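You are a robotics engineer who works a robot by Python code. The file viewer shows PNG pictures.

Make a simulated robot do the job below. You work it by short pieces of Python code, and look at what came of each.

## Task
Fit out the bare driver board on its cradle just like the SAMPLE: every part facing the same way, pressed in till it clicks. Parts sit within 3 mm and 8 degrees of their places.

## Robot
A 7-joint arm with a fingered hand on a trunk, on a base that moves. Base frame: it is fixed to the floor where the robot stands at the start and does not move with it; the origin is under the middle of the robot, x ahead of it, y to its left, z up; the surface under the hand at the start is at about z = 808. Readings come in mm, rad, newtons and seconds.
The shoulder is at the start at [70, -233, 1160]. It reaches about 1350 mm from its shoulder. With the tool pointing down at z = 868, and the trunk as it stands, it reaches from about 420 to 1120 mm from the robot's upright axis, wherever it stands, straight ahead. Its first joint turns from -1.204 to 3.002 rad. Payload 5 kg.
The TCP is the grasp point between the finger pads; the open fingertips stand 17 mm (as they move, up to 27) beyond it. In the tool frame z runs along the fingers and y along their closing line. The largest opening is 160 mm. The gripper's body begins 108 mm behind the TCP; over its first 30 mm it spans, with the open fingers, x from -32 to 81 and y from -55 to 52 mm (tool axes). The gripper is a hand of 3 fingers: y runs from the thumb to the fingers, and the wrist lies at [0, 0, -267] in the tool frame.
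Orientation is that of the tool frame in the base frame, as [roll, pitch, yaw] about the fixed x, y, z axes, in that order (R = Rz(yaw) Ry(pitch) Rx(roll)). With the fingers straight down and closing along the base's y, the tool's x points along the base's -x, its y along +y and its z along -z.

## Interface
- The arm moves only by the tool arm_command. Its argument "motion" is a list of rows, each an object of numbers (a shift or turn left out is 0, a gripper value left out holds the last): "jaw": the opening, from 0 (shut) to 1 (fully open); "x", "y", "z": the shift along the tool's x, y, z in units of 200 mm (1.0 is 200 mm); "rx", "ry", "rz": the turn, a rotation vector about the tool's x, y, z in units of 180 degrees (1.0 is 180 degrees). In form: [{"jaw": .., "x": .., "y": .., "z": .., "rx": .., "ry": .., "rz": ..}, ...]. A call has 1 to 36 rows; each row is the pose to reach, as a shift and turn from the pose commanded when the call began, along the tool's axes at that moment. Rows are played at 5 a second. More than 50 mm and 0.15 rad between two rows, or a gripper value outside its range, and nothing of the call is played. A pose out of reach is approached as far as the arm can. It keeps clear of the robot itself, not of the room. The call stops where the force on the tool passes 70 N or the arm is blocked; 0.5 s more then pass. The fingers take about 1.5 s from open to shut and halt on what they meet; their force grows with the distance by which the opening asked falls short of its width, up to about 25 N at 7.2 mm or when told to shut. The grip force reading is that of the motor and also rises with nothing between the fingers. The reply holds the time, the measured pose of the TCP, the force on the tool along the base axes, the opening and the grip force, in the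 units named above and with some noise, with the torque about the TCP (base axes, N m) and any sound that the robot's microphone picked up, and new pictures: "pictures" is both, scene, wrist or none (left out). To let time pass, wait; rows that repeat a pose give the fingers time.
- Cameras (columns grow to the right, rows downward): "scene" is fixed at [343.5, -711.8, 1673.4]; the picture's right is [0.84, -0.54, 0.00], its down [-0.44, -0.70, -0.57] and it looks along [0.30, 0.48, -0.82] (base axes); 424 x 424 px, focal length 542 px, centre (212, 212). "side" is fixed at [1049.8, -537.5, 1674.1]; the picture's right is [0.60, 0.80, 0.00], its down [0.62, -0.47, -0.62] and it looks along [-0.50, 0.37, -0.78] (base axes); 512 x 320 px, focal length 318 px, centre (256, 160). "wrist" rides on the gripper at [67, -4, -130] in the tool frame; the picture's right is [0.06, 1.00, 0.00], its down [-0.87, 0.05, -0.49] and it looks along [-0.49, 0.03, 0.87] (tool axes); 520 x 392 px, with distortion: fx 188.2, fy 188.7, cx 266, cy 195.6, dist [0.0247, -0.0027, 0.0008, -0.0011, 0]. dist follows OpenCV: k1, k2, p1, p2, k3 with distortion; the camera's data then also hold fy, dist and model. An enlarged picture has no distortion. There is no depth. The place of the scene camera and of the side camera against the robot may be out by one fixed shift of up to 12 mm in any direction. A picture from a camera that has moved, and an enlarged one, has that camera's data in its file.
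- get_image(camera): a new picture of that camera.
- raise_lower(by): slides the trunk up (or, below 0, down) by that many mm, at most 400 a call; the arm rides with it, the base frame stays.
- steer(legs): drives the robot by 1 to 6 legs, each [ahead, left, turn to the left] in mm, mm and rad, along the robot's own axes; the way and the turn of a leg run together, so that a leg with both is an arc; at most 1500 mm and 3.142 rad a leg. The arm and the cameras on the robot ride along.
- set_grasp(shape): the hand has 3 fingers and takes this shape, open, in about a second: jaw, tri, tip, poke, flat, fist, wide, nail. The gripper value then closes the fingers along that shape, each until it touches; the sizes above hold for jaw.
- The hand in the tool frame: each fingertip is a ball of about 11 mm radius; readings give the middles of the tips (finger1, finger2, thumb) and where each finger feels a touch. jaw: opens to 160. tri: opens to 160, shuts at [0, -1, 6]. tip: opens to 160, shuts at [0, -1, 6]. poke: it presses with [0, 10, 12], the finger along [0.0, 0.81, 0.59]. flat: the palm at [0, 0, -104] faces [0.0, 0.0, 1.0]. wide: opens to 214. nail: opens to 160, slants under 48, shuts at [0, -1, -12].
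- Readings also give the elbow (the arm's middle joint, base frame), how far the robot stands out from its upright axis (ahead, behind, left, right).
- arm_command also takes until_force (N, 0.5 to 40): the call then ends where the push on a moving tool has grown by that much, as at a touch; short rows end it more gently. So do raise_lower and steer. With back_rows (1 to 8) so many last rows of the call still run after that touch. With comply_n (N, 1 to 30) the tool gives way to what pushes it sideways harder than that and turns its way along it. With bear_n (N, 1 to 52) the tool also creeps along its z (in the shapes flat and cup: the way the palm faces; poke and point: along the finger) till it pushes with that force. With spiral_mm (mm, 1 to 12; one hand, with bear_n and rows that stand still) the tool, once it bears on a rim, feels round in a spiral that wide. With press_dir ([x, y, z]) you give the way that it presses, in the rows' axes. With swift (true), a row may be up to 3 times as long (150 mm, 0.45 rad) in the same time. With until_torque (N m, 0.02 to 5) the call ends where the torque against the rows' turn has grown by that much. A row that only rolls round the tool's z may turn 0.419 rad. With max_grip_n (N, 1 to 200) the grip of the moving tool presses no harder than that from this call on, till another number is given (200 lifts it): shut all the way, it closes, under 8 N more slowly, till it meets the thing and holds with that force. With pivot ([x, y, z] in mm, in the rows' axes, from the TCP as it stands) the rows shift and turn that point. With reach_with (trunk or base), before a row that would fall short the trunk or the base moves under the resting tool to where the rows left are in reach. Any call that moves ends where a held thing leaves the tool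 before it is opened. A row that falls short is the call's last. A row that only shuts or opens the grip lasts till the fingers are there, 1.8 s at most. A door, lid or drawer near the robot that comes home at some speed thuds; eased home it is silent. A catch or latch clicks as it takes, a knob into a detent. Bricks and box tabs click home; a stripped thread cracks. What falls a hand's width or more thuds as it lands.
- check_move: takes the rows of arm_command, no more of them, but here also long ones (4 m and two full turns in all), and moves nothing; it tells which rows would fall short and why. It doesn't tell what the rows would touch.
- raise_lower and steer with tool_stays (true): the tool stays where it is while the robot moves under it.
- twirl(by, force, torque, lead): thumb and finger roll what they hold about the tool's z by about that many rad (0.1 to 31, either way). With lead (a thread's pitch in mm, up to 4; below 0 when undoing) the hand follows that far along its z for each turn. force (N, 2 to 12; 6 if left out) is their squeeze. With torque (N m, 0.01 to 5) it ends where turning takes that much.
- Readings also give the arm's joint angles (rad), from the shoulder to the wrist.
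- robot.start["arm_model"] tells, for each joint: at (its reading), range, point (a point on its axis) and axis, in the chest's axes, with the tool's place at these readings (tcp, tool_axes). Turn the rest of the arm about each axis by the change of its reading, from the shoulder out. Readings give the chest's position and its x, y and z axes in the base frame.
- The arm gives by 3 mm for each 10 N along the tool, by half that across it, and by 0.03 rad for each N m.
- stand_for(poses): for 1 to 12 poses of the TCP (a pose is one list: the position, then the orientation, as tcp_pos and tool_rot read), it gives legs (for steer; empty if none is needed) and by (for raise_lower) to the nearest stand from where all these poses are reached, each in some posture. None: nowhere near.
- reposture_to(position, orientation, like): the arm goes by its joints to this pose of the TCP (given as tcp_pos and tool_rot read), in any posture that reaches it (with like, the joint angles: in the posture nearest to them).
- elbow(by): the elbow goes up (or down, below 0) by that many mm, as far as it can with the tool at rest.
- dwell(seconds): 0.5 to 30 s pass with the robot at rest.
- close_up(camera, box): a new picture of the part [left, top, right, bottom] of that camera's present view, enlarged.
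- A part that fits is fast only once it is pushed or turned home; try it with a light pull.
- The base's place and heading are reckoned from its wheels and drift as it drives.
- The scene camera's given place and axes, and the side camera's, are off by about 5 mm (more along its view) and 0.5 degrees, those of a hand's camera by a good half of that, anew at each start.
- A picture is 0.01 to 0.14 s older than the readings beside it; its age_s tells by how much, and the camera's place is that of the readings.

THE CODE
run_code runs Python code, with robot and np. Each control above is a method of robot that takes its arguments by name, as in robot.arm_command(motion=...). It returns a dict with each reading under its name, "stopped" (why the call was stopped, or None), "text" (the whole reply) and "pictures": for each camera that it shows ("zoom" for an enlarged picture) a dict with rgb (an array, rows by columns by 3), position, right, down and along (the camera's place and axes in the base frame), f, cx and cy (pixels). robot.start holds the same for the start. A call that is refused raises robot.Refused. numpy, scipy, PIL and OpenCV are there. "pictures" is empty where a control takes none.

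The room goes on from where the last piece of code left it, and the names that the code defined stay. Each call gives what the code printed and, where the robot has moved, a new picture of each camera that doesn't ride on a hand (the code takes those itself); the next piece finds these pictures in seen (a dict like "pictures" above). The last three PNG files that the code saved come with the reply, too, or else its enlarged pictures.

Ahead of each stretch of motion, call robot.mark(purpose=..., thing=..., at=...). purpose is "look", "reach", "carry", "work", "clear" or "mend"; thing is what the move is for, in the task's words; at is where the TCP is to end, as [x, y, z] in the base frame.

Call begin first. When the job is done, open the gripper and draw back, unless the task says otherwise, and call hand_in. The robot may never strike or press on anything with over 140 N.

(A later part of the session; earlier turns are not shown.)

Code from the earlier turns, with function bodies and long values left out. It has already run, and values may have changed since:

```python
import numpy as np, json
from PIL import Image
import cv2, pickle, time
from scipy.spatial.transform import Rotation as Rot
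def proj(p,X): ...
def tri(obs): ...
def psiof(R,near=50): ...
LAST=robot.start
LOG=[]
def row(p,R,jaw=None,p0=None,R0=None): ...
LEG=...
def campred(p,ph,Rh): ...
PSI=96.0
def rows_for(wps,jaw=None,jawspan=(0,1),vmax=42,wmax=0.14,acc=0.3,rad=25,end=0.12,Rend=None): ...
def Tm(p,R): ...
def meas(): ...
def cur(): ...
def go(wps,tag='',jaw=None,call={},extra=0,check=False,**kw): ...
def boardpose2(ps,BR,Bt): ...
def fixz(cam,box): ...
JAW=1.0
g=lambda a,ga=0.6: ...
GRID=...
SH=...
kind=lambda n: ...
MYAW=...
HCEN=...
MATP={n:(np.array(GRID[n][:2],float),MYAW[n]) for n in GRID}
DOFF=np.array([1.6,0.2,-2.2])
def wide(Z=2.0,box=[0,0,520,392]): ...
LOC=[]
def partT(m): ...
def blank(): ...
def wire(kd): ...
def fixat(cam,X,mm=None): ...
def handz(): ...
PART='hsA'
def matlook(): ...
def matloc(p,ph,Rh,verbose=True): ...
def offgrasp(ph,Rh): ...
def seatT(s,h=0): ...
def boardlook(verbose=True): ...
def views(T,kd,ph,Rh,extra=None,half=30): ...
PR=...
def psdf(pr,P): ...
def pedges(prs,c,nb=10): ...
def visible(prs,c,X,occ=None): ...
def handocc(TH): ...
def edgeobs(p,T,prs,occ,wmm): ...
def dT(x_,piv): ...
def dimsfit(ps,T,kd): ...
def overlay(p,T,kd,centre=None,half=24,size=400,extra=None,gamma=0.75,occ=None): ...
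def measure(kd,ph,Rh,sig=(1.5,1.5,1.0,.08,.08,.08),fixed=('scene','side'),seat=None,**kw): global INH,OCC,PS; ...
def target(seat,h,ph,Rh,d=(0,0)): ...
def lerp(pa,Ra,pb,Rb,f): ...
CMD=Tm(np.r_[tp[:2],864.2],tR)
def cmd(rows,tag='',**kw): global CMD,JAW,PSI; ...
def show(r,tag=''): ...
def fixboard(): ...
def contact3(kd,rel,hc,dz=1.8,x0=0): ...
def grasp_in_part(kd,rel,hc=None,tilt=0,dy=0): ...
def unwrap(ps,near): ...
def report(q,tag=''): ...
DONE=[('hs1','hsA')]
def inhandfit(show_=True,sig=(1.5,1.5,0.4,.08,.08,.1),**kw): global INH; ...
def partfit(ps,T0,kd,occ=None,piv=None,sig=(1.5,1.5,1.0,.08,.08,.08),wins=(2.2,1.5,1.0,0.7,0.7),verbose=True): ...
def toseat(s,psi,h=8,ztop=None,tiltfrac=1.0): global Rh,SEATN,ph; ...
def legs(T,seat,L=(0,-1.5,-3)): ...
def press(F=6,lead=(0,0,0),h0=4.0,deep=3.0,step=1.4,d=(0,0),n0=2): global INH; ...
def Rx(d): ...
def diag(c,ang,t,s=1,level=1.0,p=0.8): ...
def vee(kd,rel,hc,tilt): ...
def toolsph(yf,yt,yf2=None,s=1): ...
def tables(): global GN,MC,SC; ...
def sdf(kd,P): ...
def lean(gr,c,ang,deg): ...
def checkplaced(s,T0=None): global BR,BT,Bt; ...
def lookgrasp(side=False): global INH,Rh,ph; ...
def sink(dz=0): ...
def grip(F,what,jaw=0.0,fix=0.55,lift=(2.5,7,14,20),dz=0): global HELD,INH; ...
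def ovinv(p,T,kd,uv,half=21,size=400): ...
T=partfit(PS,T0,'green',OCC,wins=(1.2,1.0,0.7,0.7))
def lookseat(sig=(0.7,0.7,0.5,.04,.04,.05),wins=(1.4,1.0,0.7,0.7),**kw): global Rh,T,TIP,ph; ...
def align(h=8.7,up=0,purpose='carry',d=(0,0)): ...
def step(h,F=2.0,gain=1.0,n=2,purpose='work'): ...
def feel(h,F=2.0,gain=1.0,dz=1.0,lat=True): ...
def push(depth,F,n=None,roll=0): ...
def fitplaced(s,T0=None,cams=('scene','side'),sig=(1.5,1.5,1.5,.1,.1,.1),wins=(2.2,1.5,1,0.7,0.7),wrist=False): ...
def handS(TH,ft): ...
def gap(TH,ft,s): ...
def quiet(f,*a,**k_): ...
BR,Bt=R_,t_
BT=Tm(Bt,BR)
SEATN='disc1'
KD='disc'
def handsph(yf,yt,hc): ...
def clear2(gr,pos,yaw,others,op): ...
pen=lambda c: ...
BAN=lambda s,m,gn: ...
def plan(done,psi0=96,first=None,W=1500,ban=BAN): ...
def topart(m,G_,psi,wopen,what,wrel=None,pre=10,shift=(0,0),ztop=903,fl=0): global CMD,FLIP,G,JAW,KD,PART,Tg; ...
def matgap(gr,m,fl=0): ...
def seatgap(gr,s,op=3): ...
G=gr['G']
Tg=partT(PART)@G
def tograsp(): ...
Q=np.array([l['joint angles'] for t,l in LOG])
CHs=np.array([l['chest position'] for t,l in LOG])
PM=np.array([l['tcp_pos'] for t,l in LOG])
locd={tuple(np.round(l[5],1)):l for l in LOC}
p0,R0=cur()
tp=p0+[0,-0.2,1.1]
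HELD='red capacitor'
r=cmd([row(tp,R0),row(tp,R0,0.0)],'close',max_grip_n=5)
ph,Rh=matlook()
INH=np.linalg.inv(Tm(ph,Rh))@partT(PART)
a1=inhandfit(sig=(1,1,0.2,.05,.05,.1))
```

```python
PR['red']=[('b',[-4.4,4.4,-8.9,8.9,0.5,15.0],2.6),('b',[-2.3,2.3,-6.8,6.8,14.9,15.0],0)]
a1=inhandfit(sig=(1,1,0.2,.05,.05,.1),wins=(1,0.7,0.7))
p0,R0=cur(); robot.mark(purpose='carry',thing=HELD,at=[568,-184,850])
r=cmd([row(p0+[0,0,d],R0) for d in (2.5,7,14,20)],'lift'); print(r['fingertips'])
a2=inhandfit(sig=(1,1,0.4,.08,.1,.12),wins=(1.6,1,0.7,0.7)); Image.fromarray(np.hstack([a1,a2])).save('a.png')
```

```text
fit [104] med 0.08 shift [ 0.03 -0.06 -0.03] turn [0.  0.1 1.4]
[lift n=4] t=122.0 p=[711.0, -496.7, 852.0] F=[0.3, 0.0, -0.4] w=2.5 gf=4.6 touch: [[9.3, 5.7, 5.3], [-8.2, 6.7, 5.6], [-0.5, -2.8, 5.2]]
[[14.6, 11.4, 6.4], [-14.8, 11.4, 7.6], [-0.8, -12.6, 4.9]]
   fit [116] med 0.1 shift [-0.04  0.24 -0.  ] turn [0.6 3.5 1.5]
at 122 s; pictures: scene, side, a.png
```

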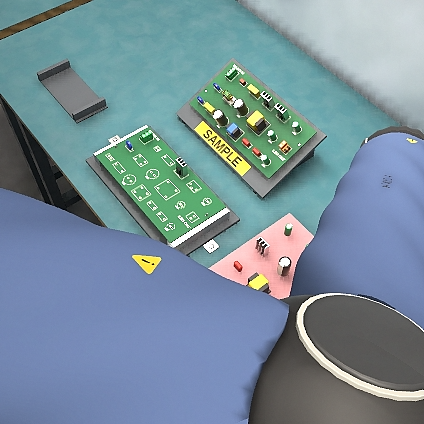

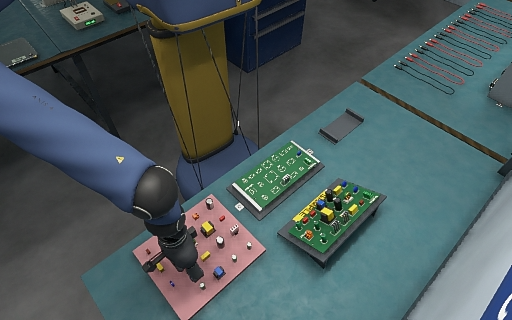

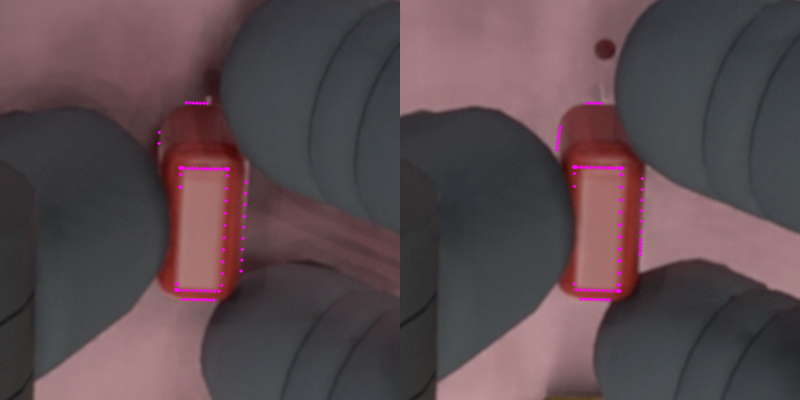

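```python
OFFB=np.array([2.4,-0.4,-2.7]); OFFM=np.array([2.1,-0.4,-2.8])
def toseat(s,psi,h=10,**kw):
    global SEATN,ph,Rh,NEAR
    SEATN=s; Tt=seatT(s,h)@np.linalg.inv(INH); tg=Tt[:3,3]-OFFB; ps=psiof(Tt[:3,:3],psi); assert abs(ps-psi)<45,(ps,psi); p0,R0=cur()
    below=max(19.5,(INH@[0,0,-7,1])[2]); left=[m for m in GRID if m not in {d[1] for d in DONE} and m!=PART]
    z1=812+max([GRID[m][2] for m in left],default=0)+below+3+8; z2=830+max([SH[kind(d[0])][-1][-1] if kind(d[0])!='hs' else 32 for d in DONE])+below+3+8
    robot.mark(purpose='carry',thing=HELD,at=[float(v) for v in tg-[0,0,h]])
    r=go([(np.r_[p0[:2],max(z1+12,p0[2]+10)],PSI),(np.r_[tg[:2],max(z2+10,tg[2]+16)],ps),(tg,ps)],'carry',check=True,rad=[(14,70),(70,14)],Rend=Tt[:3,:3],acc=0.25,end=0.1)
    NEAR=[OFFB.copy()]; lookseat(sig=(1,1,0.8,.06,.06,.12),wins=(2,1.4,1.0,0.7,0.7),**kw); NEAR.append(ph-cur()[0])
def goal(h,rot=None):
    """command that puts the leg tips over their holes and the base at height h; turns only if needed"""
    p0,R0=cur(); S=seatT(SEATN); E=np.linalg.inv(S)@T; rv=Rot.from_matrix(E[:3,:3]).as_rotvec(); span=np.abs(np.array(LEG[SEATN])).max()
    fix=np.zeros(3)
    if rot or (rot is None and np.degrees(np.hypot(*rv[:2]))>2.2): fix=-rv
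    elif rot is None and abs(rv[2])*span>0.17: fix[2]=-rv[2]
    D=S[:3,:3]@Rot.from_rotvec(fix).as_matrix()@S[:3,:3].T; Rn=D@Rh
    L=np.r_[np.mean(LEG[SEATN],0),-7.]; want=(S@np.r_[L[:2],h-7,1])[:3]; pt=want-Rn@(INH@np.r_[L,1])[:3]
    off=np.mean(NEAR[-4:],0); off=0.3*(ph-p0)+0.7*off
    return pt-off,D@R0
def step(h,F=2.0,rot=None,dz=1.2,lat=False,keepxy=False):
    tp,tR=goal(h,rot); p0,R0=cur(); robot.mark(purpose='work' if h<7 else 'carry',thing=HELD,at=[float(v) for v in tp])
    if keepxy: tp[:2]=p0[:2]; tR=R0
    big=np.linalg.norm(Rot.from_matrix(tR@R0.T).as_rotvec())>0.07 or np.linalg.norm((tp-p0)[:2])>2.5
    n=max(2 if h>7 else 1,int(np.ceil((p0[2]-tp[2])/dz)))+big; rows=[row(np.r_[tp[:2],p0[2]],tR)] if lat else []
    for i in range(n):
        pp,RR=lerp(p0,R0,tp,tR,1 if (lat or not big or i>0) else 0.5); pp[2]=p0[2]+(tp[2]-p0[2])*(i+1)/n; rows.append(row(pp,RR))
    r=cmd(rows,'step',until_force=F); lookseat()
    if r['ft_force'][2]<1.3 and not r['stopped']: NEAR.append(ph-cur()[0])
    return r
toseat('red2',96)
```

```text
[carry n=14] t=125.2 p=[566.1, -185.9, 860.0] F=[-0.9, -0.5, 0.7] w=0.5 gf=4.8 touch: [[8.8, 5.1, 7.1], [-9.5, 6.1, 6.8], [-0.3, -2.8, 4.7]]
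   true [ 569.5 -184.6  859.5] psi 93.3 | true-cmd [ 3.3 -1.1 -3. ] [-0.001  0.003  0.004]
   fit [102, 82] med 0.13 shift [ 0.14 -0.86  0.2 ] turn [ 7.2 -1.7 -0.8]
   part off its seat [ 1.27 -0.08  9.99] deg [ 7.1 -1.5 -0.6]
   leg tips off [[1.52, 0.73], [1.39, 0.84]] | balls over base [14.8 11.6 13.1]
at 125 s; pictures: scene, side, a.png
```

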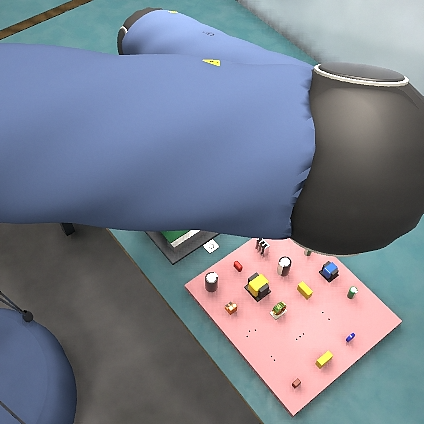

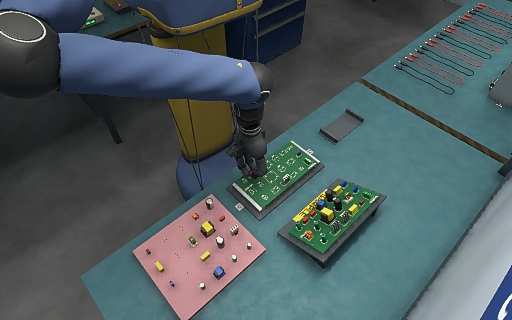

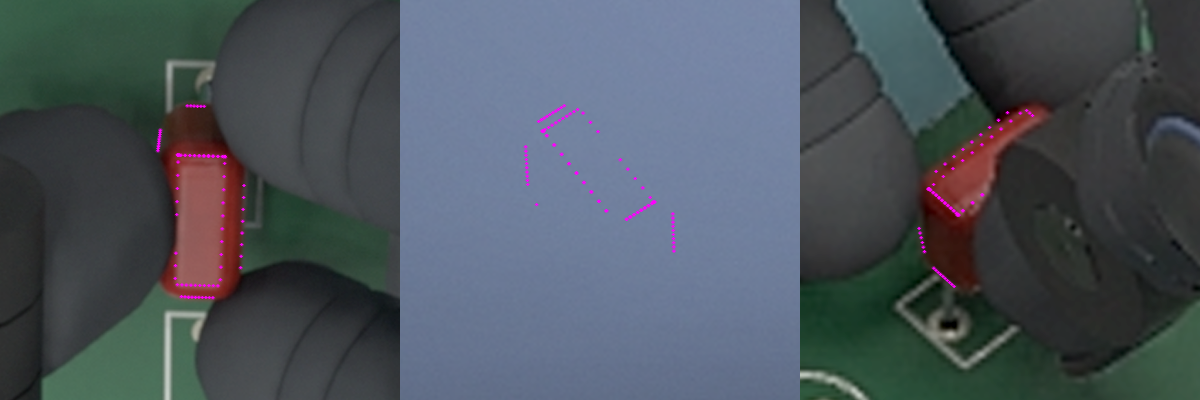

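```python
def legview(i,half=7,cams=(0,2),gamma=0.55):
    a,b=LEG[SEATN][i]; c_=(T@[a,b,-4,1])[:3]; ex=np.array([(T@[a,b,z_,1])[:3] for z_ in (0,-3.5,-7)]); ims=[]
    for j in cams:
        uv=proj(PS[j],c_); h=PS[j]['f']*half/((c_-PS[j]['position'])@PS[j]['along']); sc=180/h
        M=np.array([[sc,0,179.5-(uv[0]-0.5)*sc],[0,sc,179.5-(uv[1]-0.5)*sc]]); im=g(cv2.warpAffine(PS[j]['rgb'],M,(360,360),flags=cv2.INTER_CUBIC),gamma)
        for q_ in (proj(PS[j],ex)-uv)*sc+179.5: cv2.circle(im,(int(q_[0]*8),int(q_[1]*8)),12,(255,0,255),-1,cv2.LINE_AA,3)
        ims.append(im)
    Image.fromarray(np.hstack(ims)).save('b.png'); return lambda j,uv: proj(PS[j],c_)+(np.array(uv,float)-180)*PS[j]['f']*half/((c_-PS[j]['position'])@PS[j]['along'])/180
inv=legview(1)
```

```text
at 125 s; pictures: b.png
```

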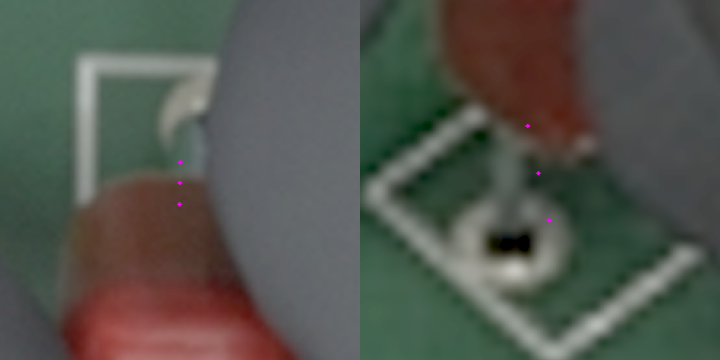

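```python
def inseat(X): return (np.linalg.inv(seatT(SEATN))@np.r_[X,1])[:3]
X,e=tri([(PS[0],inv(0,(190,130))),(PS[2],inv(2,(150,220)))]); print(np.round(inseat(X),2),e)
PR['red']=[('b',[-4.4,4.4,-8.9,8.9,0.5,15.0],2.6)]
INH=INH@dT(np.r_[0,0.86,-0.2,np.radians([-7.2,0,0])],np.array([0,0,12.8]))
lookseat(sig=(1,1,0.8,.02,.06,.12),wins=(1.4,1.0,0.7,0.7),fixed=('side',)); inv=legview(1,cams=(0,1))
```

```text
[ 1.   -8.41  3.36] [array([-0.1,  0.2]), array([-0.1,  0.1])]
   true [ 569.5 -184.6  859.5] psi 93.3 | true-cmd [ 3.3 -1.1 -3. ] [-0.001  0.003  0.004]
   fit [27, 25] med 0.13 shift [ 0.03 -0.01 -0.02] turn [ 0.2 -0.6  0.2]
   part off its seat [ 1.42 -0.77  9.79] deg [ 0.1 -2.1 -0.5]
   leg tips off [[1.74, -0.76], [1.61, -0.76]] | balls over base [13.3 13.8 13.2]
at 125 s; pictures: a.png, b.png
```

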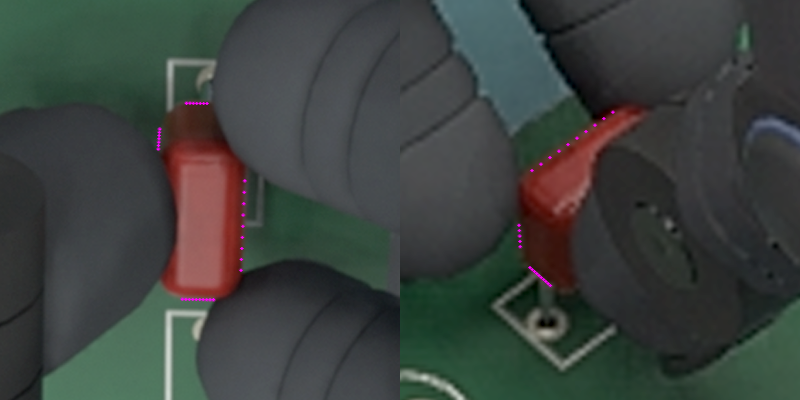

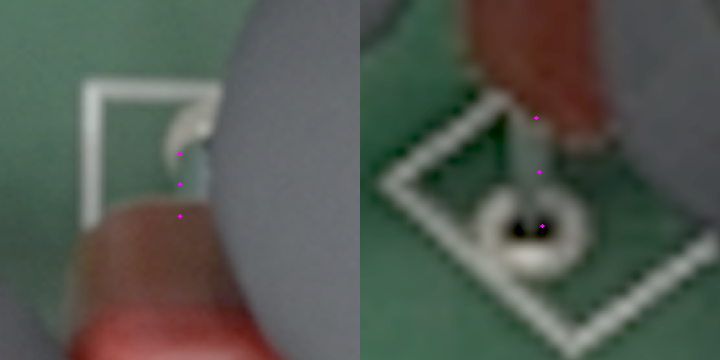

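```python
BIAS=np.eye(4)
def lookseat(sig=(0.7,0.7,0.5,.025,.035,.05),wins=(1.2,1.0,0.7,0.7),**kw):
    global ph,Rh,T,TIP,INH
    ph,Rh=quiet(boardlook,False); INH=INH@np.linalg.inv(BIAS); T=measure(KD,ph,Rh,sig=sig,wins=wins,**kw)@BIAS; INH=INH@BIAS; tips()
def tips():
    global TIP,T
    T=Tm(ph,Rh)@INH; E=np.linalg.inv(seatT(SEATN))@T; L=np.array([[a,b,-7.] for a,b in LEG[SEATN]]); TIP=(L@E[:3,:3].T+E[:3,3])-L*[1,1,0]; ft=np.array(LAST['fingertips']); Ii=np.linalg.inv(INH)
    print('   base',np.round(E[:3,3],2),'deg',np.round(np.degrees(Rot.from_matrix(E[:3,:3]).as_rotvec()),1),'| tips off',np.round(TIP[:,:2],1).tolist(),'| balls',np.round((ft@Ii[:3,:3].T+Ii[:3,3])[:,2],1),'| t-c',np.round(ph-cur()[0],1))
def setbias(shift=(0,0,0),deg=(0,0,0)):
    global BIAS,INH
    B=dT(np.r_[shift,np.radians(deg)],np.array([0,0,HCEN[KD]])); BIAS=BIAS@B; INH=INH@B; tips()
setbias((0,-0.15,0),(0,1.8,0))
r=step(8.0); inv=legview(1)
```

```text
base [ 1.02 -0.92  9.78] deg [ 0.1 -0.3 -0.5] | tips off [[1.1, -0.9], [1.0, -0.9]] | balls [13.  13.4 13.6] | t-c [ 3.3 -1.1 -3. ]
[step n=2] t=125.8 p=[568.5, -183.6, 859.3] F=[-0.2, 0.0, -0.3] w=0.5 gf=4.9 touch: [[8.3, 4.8, 7.3], [-8.9, 5.7, 6.6], [0.1, -3.3, 4.8]]
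   fit [28, 25] med 0.1 shift [ 0.   -0.11  0.11] turn [ 0.2 -0.3  0.1]
   base [ 0.32 -0.1   8.5 ] deg [ 0.4 -0.6 -0.4] | tips off [[0.4, -0.0], [0.3, -0.0]] | balls [13.  13.3 13.4] | t-c [ 3.2 -0.9 -2.5]
at 126 s; pictures: scene, side, a.png, b.png
```

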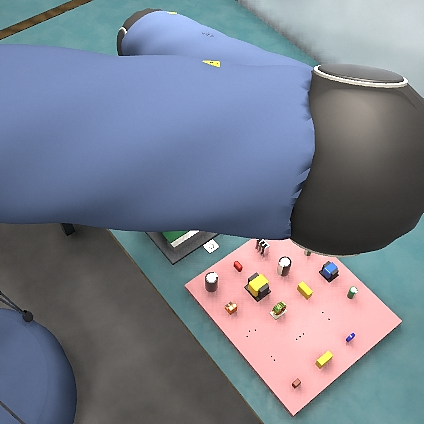

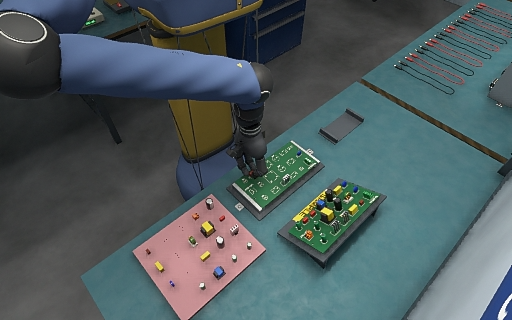

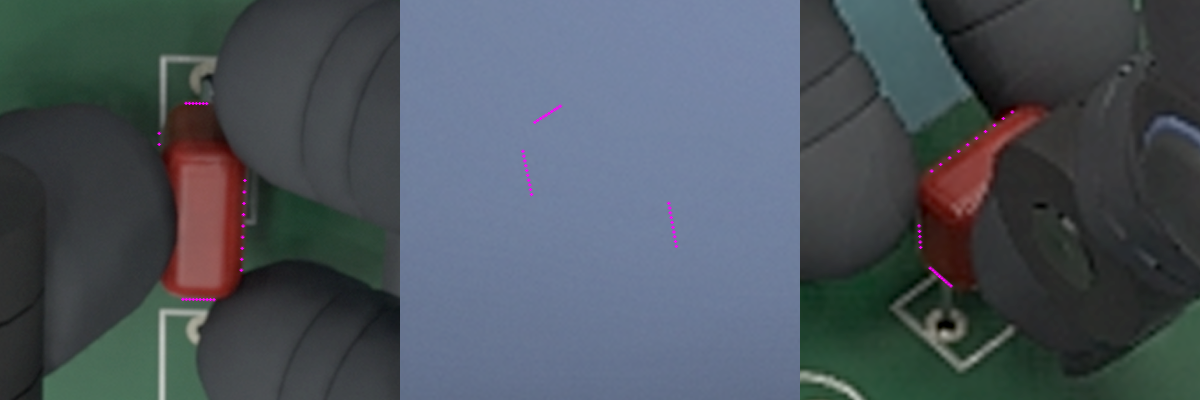

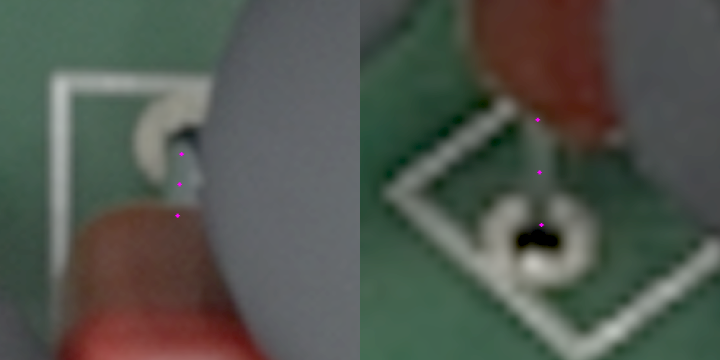

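```python
def hnow(): return (np.linalg.inv(seatT(SEATN))@T)[2,3]
def home(over=3.5,F=12):
    h=hnow(); p0,R0=cur(); robot.mark(purpose='work',thing=HELD,at=[float(v) for v in p0-[0,0,h]])
    n=int(np.ceil((h+over)/1.4)); r=cmd([row(p0-[0,0,(h+over)*(i+1)/n],R0) for i in range(n)],'press',until_force=F)
    ok='snap' in r['text'] and 'pop' not in r['text']; print('   SNAPPED' if ok else '   NO SNAP'); return ok
def insert(over=3.5,F=12,**kw):
    r=step(4.5,**kw)
    if r['stopped'] or hnow()>5.9 or r['ft_force'][2]>1.6: print('   BLOCKED?'); return False
    ok=home(over,F)
    if ok: DONE.append((SEATN,PART)); blank()
    else: lookseat(sig=(0.7,0.7,1.0,.04,.04,.05))
    return ok
ok=insert(over=4.2)
```

```text
[step n=4] t=126.9 p=[565.6, -185.7, 855.8] F=[0.7, -0.2, 0.1] w=0.4 gf=4.6 touch: [[8.9, 5.2, 7.0], [-8.7, 5.8, 7.1], [0.1, -2.9, 4.9]]
   fit [28, 25] med 0.12 shift [-0.02 -0.06  0.08] turn [ 0.2 -0.7  0.2]
   base [-0.41 -0.41  4.81] deg [ 0.6 -1.3 -0.2] | tips off [[-0.2, -0.3], [-0.3, -0.3]] | balls [13.1 13.3 13.2] | t-c [ 2.6 -1.2 -2.4]
[press n=7] t=128.6 p=[567.0, -184.7, 851.0] F=[2.6, -0.8, 10.0] w=0.1 gf=5.0 touch: [[9.7, 6.1, 12.3], [-9.7, 5.5, 7.1], [-2.8, -10.3, 13.6]] | heard: snap
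   SNAPPED
at 129 s; pictures: scene, side, a.png, z.png
```

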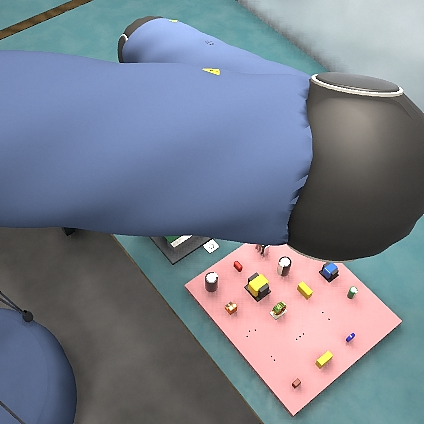

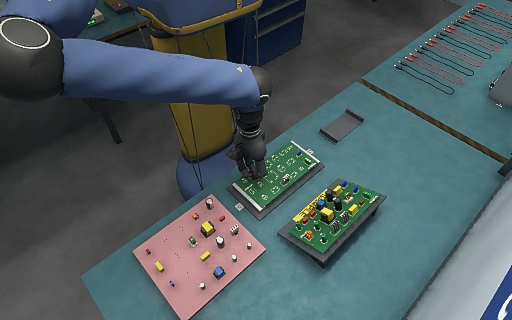

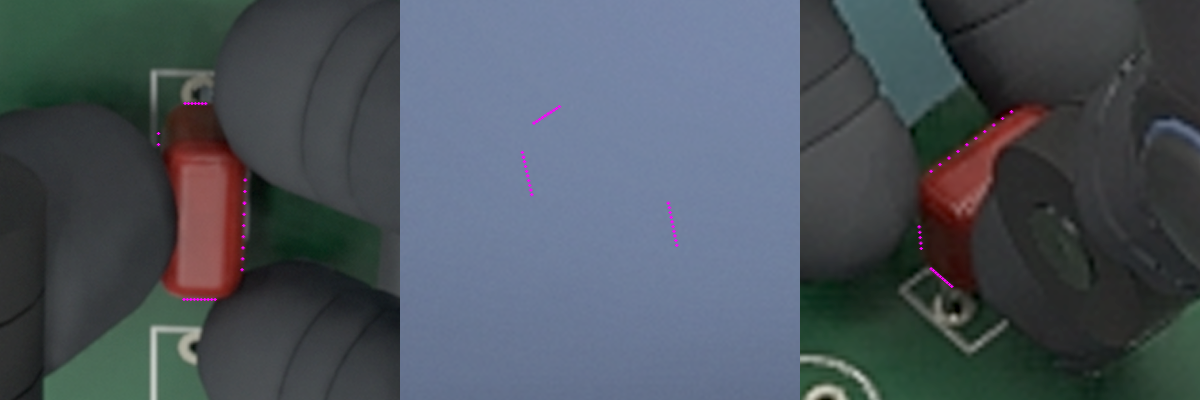

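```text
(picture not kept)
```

```python
def topart(m,gr,psi,wopen,what,wrel=None,pre=9,shift=(0,0),ztop=903,fl=0,seat=None):
    global PART,G,Tg,KD,CMD,JAW,BIAS,NEAR,GRASP
    mg=matgap(gr,m,fl); print('gaps mat',mg,'seat',seatgap(gr,seat) if seat else '','w',round(gr['w'],1)); assert min(mg.values(),default=7)>2
    PART=m; KD=kind(m); G=gr['G']; GRASP=gr; BIAS=np.eye(4)
    if fl: MYAW[m]=MYAW[m]+fl; MATP[m]=(MATP[m][0],MYAW[m])
    Tg=partT(m)@G; tg=Tg[:3,3]-OFFM+[0,0,pre]; ps=psiof(Tg[:3,:3],psi); assert abs(ps-psi)<45,(ps,psi)
    def mk(p0): return rows_for([(np.r_[p0[:2],max(ztop,p0[2]+14)],PSI),(np.r_[tg[:2],max(897,tg[2]+20)],ps),(tg,ps)],jaw=wopen/160 if abs(wopen/160-JAW)>3.2/160 else None,jawspan=(0.35,0.7),rad=[(12,70),(70,20)],Rend=Tg[:3,:3],acc=0.25,end=0.1)
    t=robot.check_move(motion=mk(cur()[0]))['text']; assert t.startswith('every row'),t
    if wrel is not None:
        p0,R0=cur(); pu=p0+BR@[*shift,0]+[0,0,max(0,0.27*LAST['ft_force'][2])]
        robot.mark(purpose='clear',thing=HELD,at=[float(v) for v in pu]); r=cmd([row(pu,R0,max(wrel-3.2,0.5)/160),row(pu,R0,wrel/160)],'let go')
        if 'pop' in r['text']: raise RuntimeError('pop')
        if 'touch' in r['text'] and r['finger_force']>0.5: raise RuntimeError('still gripping')
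    robot.mark(purpose='reach',thing=what,at=[float(v) for v in tg-[0,0,pre]])
    r=cmd(mk(cur()[0]),'to '+m)
    if 'pop' in r['text']: print('!!!!!!!! POP')
    lookgrasp(); NEAR=[OFFM.copy(),ph-cur()[0]]
def tograsp():
    p0,R0=cur(); D=Tg[:3,:3]@Rh.T; off=0.3*(ph-p0)+0.7*np.mean(NEAR[-4:],0)
    return Tg[:3,3]-off, (D@R0 if np.linalg.norm(Rot.from_matrix(D).as_rotvec())>0.02 else R0)
def sink(dz=0):
    tp,tR=tograsp(); p0,R0=cur(); tp=tp+[0,0,dz]
    rows=[row(np.r_[lerp(p0,R0,tp,tR,f)[0][:2],p0[2]+(tp[2]-p0[2])*g_],lerp(p0,R0,tp,tR,f)[1]) for f,g_ in ((0.7,0.4),(1,0.8),(1,1))]
    r=cmd(rows,'sink',until_force=6); lookgrasp()
    if r['ft_force'][2]<1.3: NEAR.append(ph-cur()[0])
def matlook():
    p=wide(2.0,[0,0,520,330]); pm,Rm=meas(); q=matloc(p,pm+DOFF,Rm,False); return quiet(report,q)
def offgrasp(ph,Rh):
    E=np.linalg.inv(Tg)@Tm(ph,Rh); print('   off the grasp (tool)',np.round(E[:3,3],2),np.round(Rot.from_matrix(E[:3,:3]).as_rotvec(),3),'t-c',np.round(ph-cur()[0],1)); return E
def checkplaced(s,size=300):
    global BR,Bt,BT
    try: BR,Bt=quiet(fixboard); BT=Tm(Bt,BR)
    except Exception as e:
        BR,Bt=quiet(boardpose2,[fixz('side',[222,140,330,208])],BR,Bt); BT=Tm(Bt,BR); print('   (side camera only)')
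    ps=[fixat(c,seatT(s)[:3,3]+[0,0,10]) for c in('scene','side')]
    T=partfit(ps,seatT(s),kind(s),None,sig=(1,1,1,.04,.04,.1),wins=(1.3,0.9,0.7),verbose=False); E=np.linalg.inv(seatT(s))@T
    print(f'   placed {s}: off',np.round(E[:3,3],1),'deg',np.round(np.degrees(Rot.from_matrix(E[:3,:3]).as_rotvec()),1),'| board',np.round(Bt,1),round(np.degrees(np.arctan2(BR[1,0],BR[0,0])),2))
    a=np.array(Image.open('a.png').resize((size,size))); Image.fromarray(np.hstack([a]+[overlay(p_,seatT(s),kind(s),half=24,size=size) for p_ in ps])).save('a.png')
topart('redA',diag([0,0,14.4],180,8.7,1,level=0),64,10.5,'red capacitor on the mat',wrel=10,seat='red1')
sink(); checkplaced('red2')
```

```text
gaps mat {'bigA': 6.1} seat {} w 2.3
[let go n=2] t=130.0 p=[566.3, -183.0, 850.8] F=[0.7, 0.0, 1.3] w=11.0 gf=0.0 touch: [[10.6, 12.9, 17.8], [-21.1, 12.9, 18.5], -]
[to redA n=10] t=132.5 p=[636.3, -335.0, 842.7] F=[0.8, 0.0, 0.3] w=8.8 gf=0.0 
   off the grasp (tool) [ 0.88 -0.28 -9.54] [ 0.002 -0.002 -0.003] t-c [ 2.  -1.3 -2.3]
[sink n=3] t=133.4 p=[636.8, -335.2, 833.6] F=[0.2, -0.6, -0.5] w=8.8 gf=0.0 
   off the grasp (tool) [-0.38 -0.02 -0.95] [ 0.001 -0.002 -0.004] t-c [ 2.2 -0.7 -1.5]
   placed red2: off [ 0.  -0.2 -0.1] deg [-0.6  0.1  0.5] | board [ 603.5 -105.8  830.1] 5.96
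at 133 s; pictures: scene, side, a.png
```

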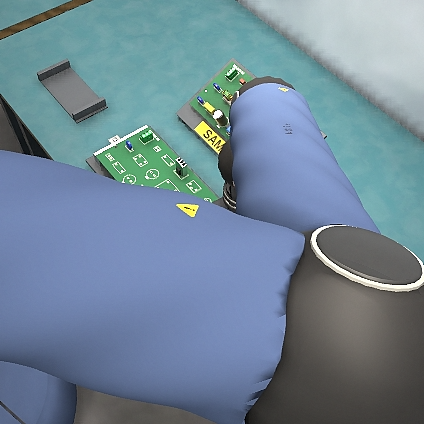

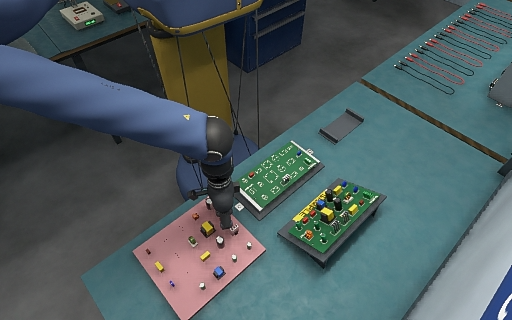

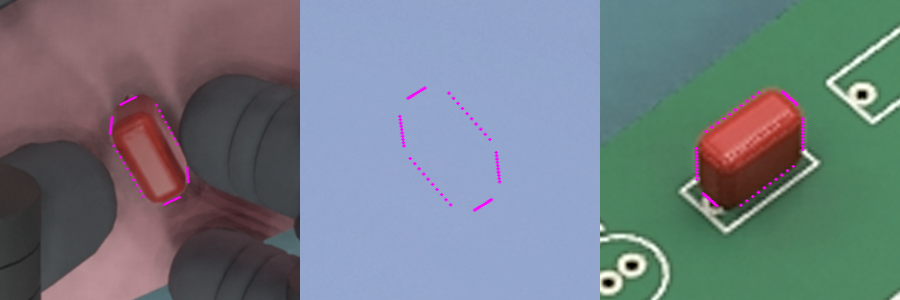

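```python
def grip(F,what,jaw=0.0,move=None,lift=(2.5,7,14,20),sig=(1,1,0.3,.05,.08,.1),maxz=None):
    global HELD,INH,ph,Rh
    HELD=what; p0,R0=cur(); INH=np.linalg.inv(Tm(ph,Rh))@partT(PART)
    if move is not None:
        tp=p0+R0@np.array(move,float); r=cmd([row(tp,R0),row(tp,R0,jaw)],'close*',max_grip_n=F)
    else: r=cmd([row(p0,R0,jaw)],'close',max_grip_n=F)
    ph,Rh=matlook(); E=offgrasp(ph,Rh); INH=np.linalg.inv(Tm(ph,Rh))@partT(PART)
    ims=[inhandfit(sig=(1.0,1.0,0.2,.02,.02,.08),wins=(1.3,0.9,0.7))]; p0,R0=cur()
    if maxz is not None and E[2,3]<-maxz: print('   too high, not lifted'); lift=None
    if lift:
        robot.mark(purpose='carry',thing=HELD,at=[float(v) for v in p0+[0,0,lift[-1]]])
        r=cmd(([row(p0,R0)] if r['finger_force']<0.5*F and jaw==0 else [])+[row(p0+[0,0,d],R0) for d in lift],'lift'); ims.append(inhandfit(sig=sig,wins=(1.5,1,0.7,0.7)))
    Image.fromarray(np.hstack(ims)).save('a.png'); print('   tips',r['fingertips'])
print(LAST['joint angles'],LAST['elbow'])
grip(5,'red capacitor',move=(0.15,0,1.0),maxz=0.6)
```

```text
[1.531, 0.895, -2.086, 1.923, -1.059, -0.211, -0.152] [447.1, -652.5, 1406.8]
[close* n=2] t=134.5 p=[636.2, -333.5, 832.4] F=[-0.4, 0.5, 2.5] w=0.1 gf=5.2 touch: [[13.2, 6.0, 10.1], -, [6.1, -5.1, 6.9]]
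   off the grasp (tool) [-0.31 -0.02  0.36] [ 0.004 -0.002 -0.004] t-c [ 2.2 -0.6 -1.8]
   fit [31] med 0.06 shift [0.17 0.02 0.01] turn [-0.1 -0.   1.4]
[lift n=4] t=135.8 p=[636.1, -334.7, 850.7] F=[-0.2, 0.6, -0.4] w=0.0 gf=5.0 touch: [[9.9, 4.8, 6.9], -, [5.8, -2.8, 5.4]]
   fit [34] med 0.11 shift [-0.45  0.21 -0.03] turn [ 0.9 -1.8 -0.3]
   tips [[15.4, 11.9, 6.9], [-15.1, 7.5, 5.5], [0.3, -9.8, 5.3]]
at 136 s; pictures: scene, side, a.png
```

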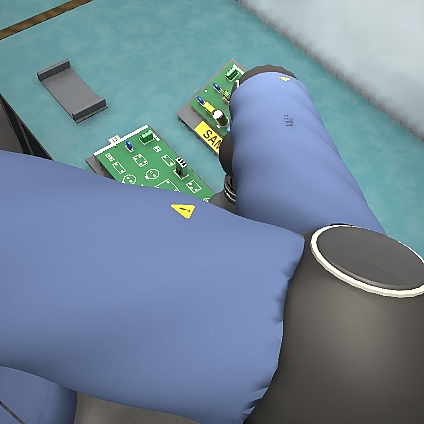

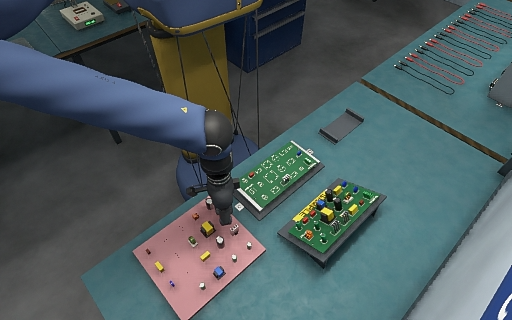

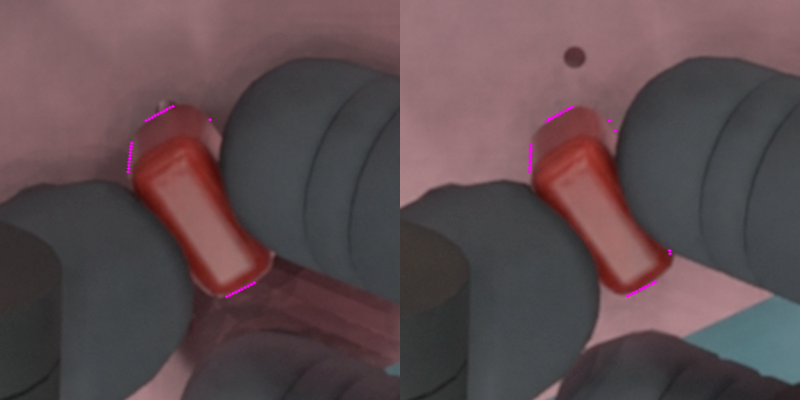

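```python
def measure(kd,ph,Rh,sig=(1.5,1.5,1.0,.08,.08,.08),fixed=('scene','side'),seat=None,**kw):
    global INH,PS,OCC,USE
    TH=Tm(ph,Rh); T=TH@INH; OCC=handocc(TH); PS=[campred(handz(),ph,Rh)]+[fixat(c,T[:3,3]+[0,0,10]) for c in ('scene','side')]; USE=[0]
    for j,c in ((1,'scene'),(2,'side')):
        u=proj(PS[j],T[:3,3]+[0,0,10]).astype(int); P=PS[j]['rgb'][max(0,u[1]-25):u[1]+25,max(0,u[0]-25):u[0]+25].reshape(-1,3).astype(float)
        arm=np.mean((P[:,2]>P[:,1]+12)&(P[:,1]>P[:,0]+2)&(P[:,2]<1.75*P[:,0]))
        if c in fixed and arm<0.5 and P.std(0).mean()>5: USE.append(j)
    T=partfit([PS[j] for j in USE],T,kd,OCC,sig=sig,**kw); INH=np.linalg.inv(TH)@T
    Image.fromarray(np.hstack([overlay(PS[j],T,kd,occ=OCC,half=26 if kd in('hs','big','trafoY','toroid') else 21) for j in USE])).save('a.png'); return T
def toseat(s,psi,h=10,sig=(1,1,0.8,.03,.04,.1),**kw):
    global SEATN,ph,Rh,NEAR
    SEATN=s; Tt=seatT(s,h)@np.linalg.inv(INH); tg=Tt[:3,3]-OFFB; ps=psiof(Tt[:3,:3],psi); assert abs(ps-psi)<45,(ps,psi); p0,R0=cur()
    below=max(19.5,(INH@[0,0,-7,1])[2]); left=[m for m in GRID if m not in {d[1] for d in DONE} and m!=PART]
    z1=812+max([GRID[m][2] for m in left],default=0)+below+3+8; z2=830+max([max(x_[-1] for x_ in SH[kind(d[0])]) for d in DONE])+below+3+8
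    robot.mark(purpose='carry',thing=HELD,at=[float(v) for v in tg-[0,0,h]])
    r=go([(np.r_[p0[:2],max(z1+12,p0[2]+10,z2 if p0[1]>-380 else 0)],PSI),(np.r_[tg[:2],max(z2+10,tg[2]+16)],ps),(tg,ps)],'carry',check=True,rad=[(14,70),(70,14)],Rend=Tt[:3,:3],acc=0.25,end=0.1)
    NEAR=[OFFB.copy()]; lookseat(sig=sig,wins=(1.7,1.2,0.9,0.7,0.7),**kw); NEAR.append(ph-cur()[0])
OFFB=np.array([2.7,-0.7,-2.6]); OFFM=np.array([2.1,-0.6,-2.3])
toseat('red1',64); inv=legview(1,cams=(0,2))
```

```text
[carry n=11] t=138.3 p=[567.0, -144.9, 861.6] F=[-1.0, -0.6, -0.7] w=0.0 gf=4.9 touch: [[10.2, 5.0, 6.6], -, [6.2, -2.9, 4.4]]
   fit [32, 22, 22] med 0.05 shift [ 0.11  0.16 -0.2 ] turn [ 0.1 -0.   2.2]
   base [ 1.11 -0.11 10.6 ] deg [ 0.1 -0.2  2.2] | tips off [[0.8, -0.1], [1.4, -0.1]] | balls [12.9 13.4 13.7] | t-c [ 3.7 -0.9 -1.8]
at 138 s; pictures: scene, side, a.png, b.png
```

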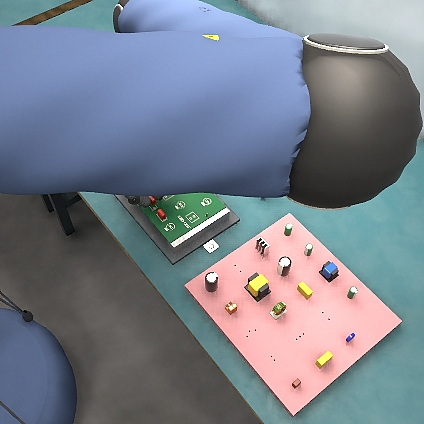

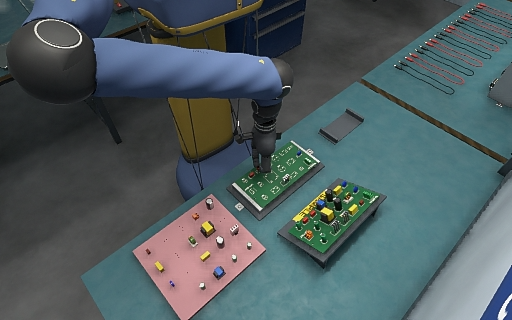

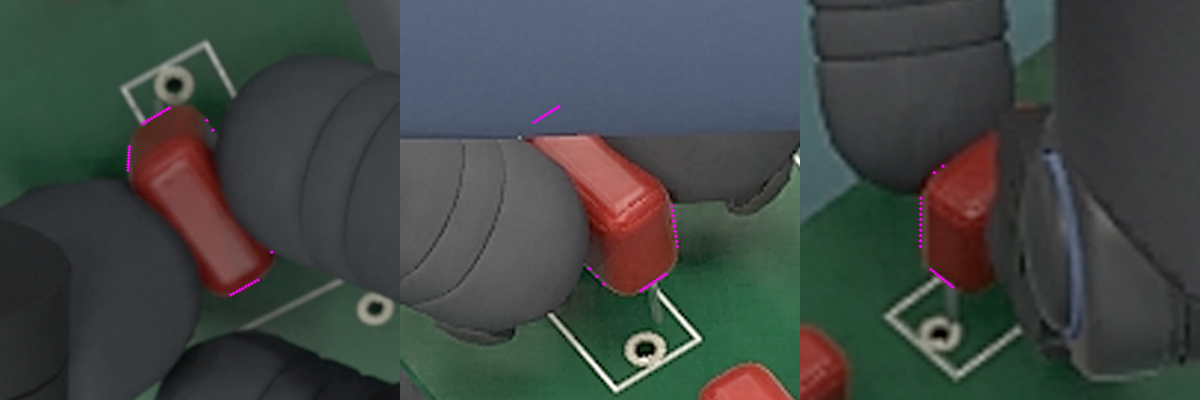

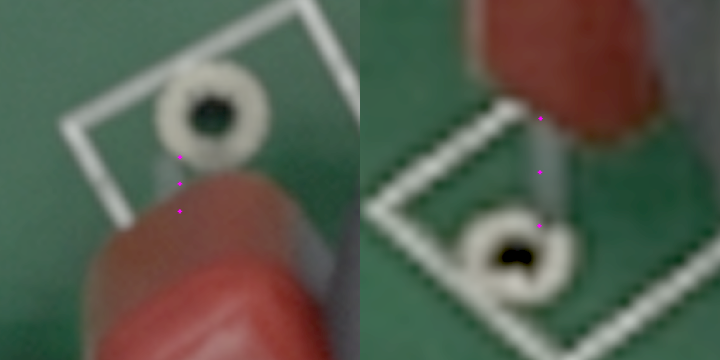

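```python
def legbias(i,obs):
    X,e=tri([(PS[j],inv(j,uv)) for j,uv in obs]); a,b=LEG[SEATN][i]; Xp=(np.linalg.inv(T)@np.r_[X,1])[:3]; d=Xp[:2]-[a,b]; L=HCEN[KD]-Xp[2]; print('   leg seen',np.round(Xp,2),np.abs(e).max())
    setbias(deg=np.degrees([d[1]/L,-d[0]/L,0]))
def auto(over=4.2,F=12,tol=0.6):
    if np.hypot(*TIP[:,:2].T).max()>0.45 or abs(hnow()-8.5)>2.5: step(8.1)
    e=np.hypot(*TIP[:,:2].T).max()
    if e>1.3: print('   still off'); return False
    return insert(over,F,lat=e>tol)
legbias(1,[(0,(172,167)),(2,(192,216))]); ok=auto()
```

```text
leg seen [ 0.4  -7.4  -6.18] 0.7
   base [ 1.37 -0.04 10.6 ] deg [ 0.4 -1.4  2.2] | tips off [[1.3, 0.0], [1.8, 0.0]] | balls [13.2 13.1 13.4] | t-c [ 3.7 -0.9 -1.8]
[step n=2] t=138.9 p=[565.3, -146.4, 859.8] F=[0.8, -0.1, 0.9] w=0.0 gf=5.1 touch: [[9.8, 4.9, 5.9], -, [6.2, -3.2, 5.0]]
   fit [28, 19, 20] med 0.06 shift [ 0.18 -0.08  0.34] turn [-0.2 -0.3  0.8]
   base [0.6  0.2  9.06] deg [ 0.4 -1.7  1. ] | tips off [[0.7, 0.2], [0.9, 0.2]] | balls [12.5 12.8 13. ] | t-c [ 3.8 -0.4 -1.4]
[step n=5] t=140.4 p=[564.0, -145.9, 857.6] F=[-1.0, -0.1, 0.7] w=0.0 gf=5.1 touch: [[9.3, 5.3, 5.4], -, [5.8, -3.0, 5.2]] | stopped in row 5: the force on the tool changed by as much as was asked; th
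   fit [27, 20] med 0.08 shift [-0.05  0.09  0.29] turn [ 0.1 -0.1  0.2]
   base [-1.68 -0.1   6.55] deg [ 0.4 -1.8  1.3] | tips off [[-1.6, -0.0], [-1.3, -0.0]] | balls [12.3 12.4 12.7] | t-c [ 2.1 -0.9 -2.4]
   BLOCKED?
at 140 s; pictures: scene, side, a.png
```

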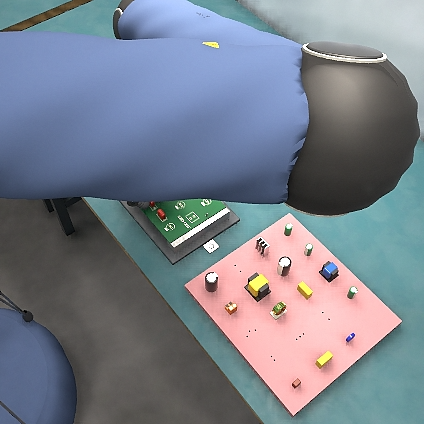

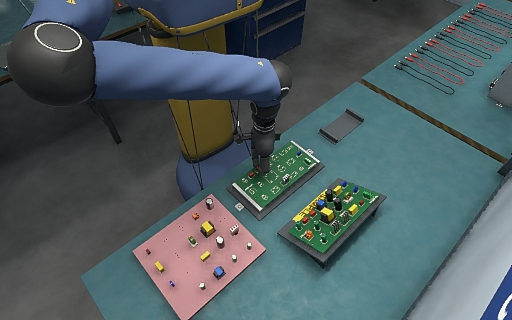

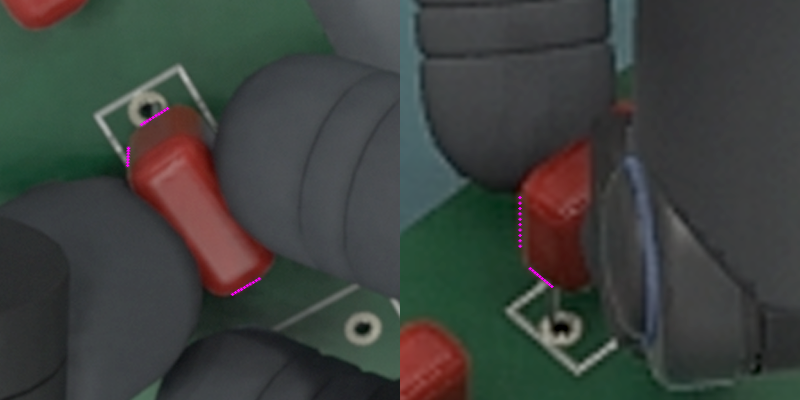

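```python
def slide(gain=0.65,down=1.2,then=1.3):
    p0,R0=cur(); d=-BR@np.r_[TIP[:,:2].mean(0),0]*gain; robot.mark(purpose='work',thing=HELD,at=[float(v) for v in p0+d-[0,0,down+then]])
    r=cmd([row(p0+d*0.6-[0,0,down*0.4],R0),row(p0+d-[0,0,down],R0),row(p0+d-[0,0,down+then*.5],R0),row(p0+d-[0,0,down+then],R0)],'slide',until_force=2.2); lookseat(); return r
r=slide()
```

```text
[slide n=4] t=141.6 p=[565.1, -144.7, 857.6] F=[-0.1, -0.2, 1.6] w=0.0 gf=5.4 touch: [[10.5, 5.0, 6.2], -, [5.9, -2.9, 4.5]] | stopped in row 3: the force on the tool changed by as much as was asked; th
   fit [28, 20] med 0.07 shift [-0.05  0.09  0.21] turn [0.4 0.1 0.1]
   base [-0.67 -0.01  6.5 ] deg [ 0.8 -1.7  1.4] | tips off [[-0.6, 0.1], [-0.3, 0.1]] | balls [14.1 12.1 12.5] | t-c [ 2.2 -1.  -2.6]
at 142 s; pictures: scene, side, a.png
```

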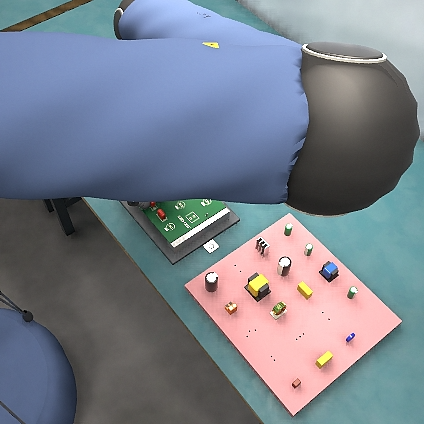

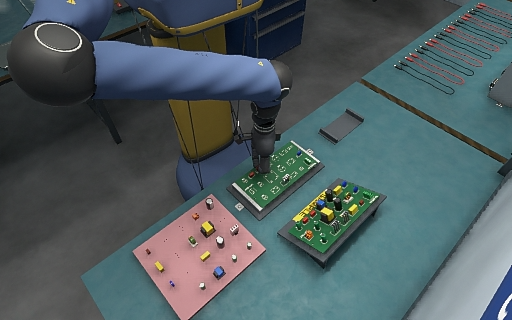

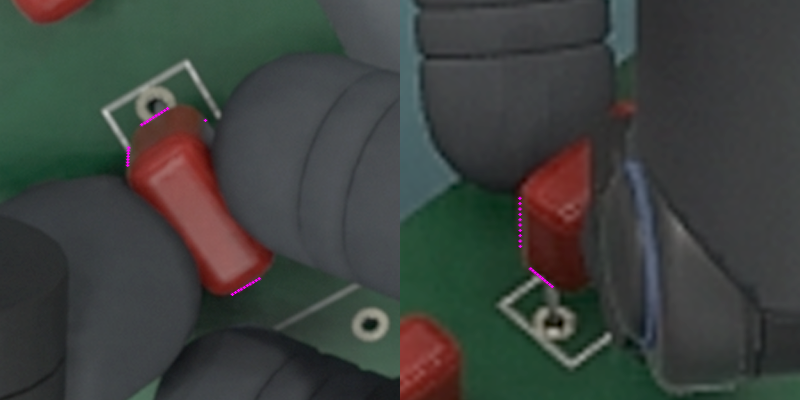

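```python
inv=legview(1,cams=(0,2),half=5,gamma=0.5); print(LAST['fingertips'])
```

```text
[[15.0, 10.6, 5.2], [-15.1, 7.5, 5.5], [0.3, -9.8, 5.3]]
at 142 s; pictures: b.png
```

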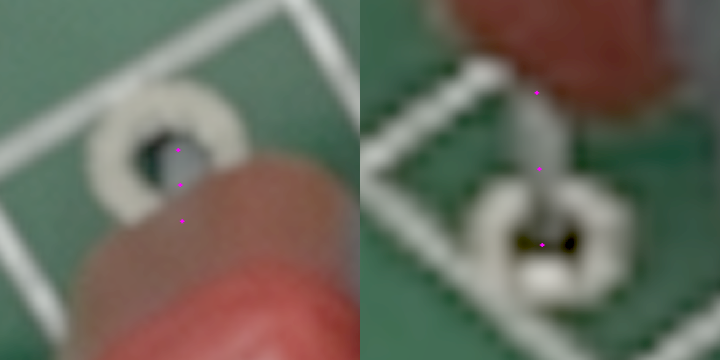

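```python
def nudge(d,yaw=0,up=0.7,down=3.6,sweep=(0,0),F=2.2):
    p0,R0=cur(); Tn=Tm(BR@np.r_[d,0],np.eye(3))@dT(np.r_[0,0,0,0,0,np.radians(yaw)],T[:3,3]-ph+p0)@Tm(p0,R0); p1,R1=Tn[:3,3],Tn[:3,:3]
    robot.mark(purpose='work',thing=HELD,at=[float(v) for v in p1-[0,0,down-up]]); n=int(np.ceil(down/0.9))
    r=cmd([row(p1+[0,0,up],R1)]+[row(p1+BR@np.r_[sweep,0]*min(1,(i+1)/(n-1))+[0,0,up-down*(i+1)/n],R1) for i in range(n)],'nudge',until_force=F); lookseat(); return r
r=nudge((0.6,0),yaw=-1.3,sweep=(0.25,0))
```

```text
[nudge n=5] t=142.9 p=[567.6, -145.1, 855.4] F=[0.6, -0.1, -0.3] w=0.0 gf=5.0 touch: [[9.4, 4.5, 5.7], -, [5.8, -3.4, 4.6]]
   fit [29, 20] med 0.06 shift [-0.05 -0.21  0.09] turn [-0.3  0.3  0. ]
   base [0.61 0.46 5.15] deg [ 0.5 -1.4 -0.4] | tips off [[0.8, 0.5], [0.7, 0.5]] | balls [13.9 12.1 12.5] | t-c [ 2.8 -0.2 -1.2]
at 143 s; pictures: scene, side, a.png
```

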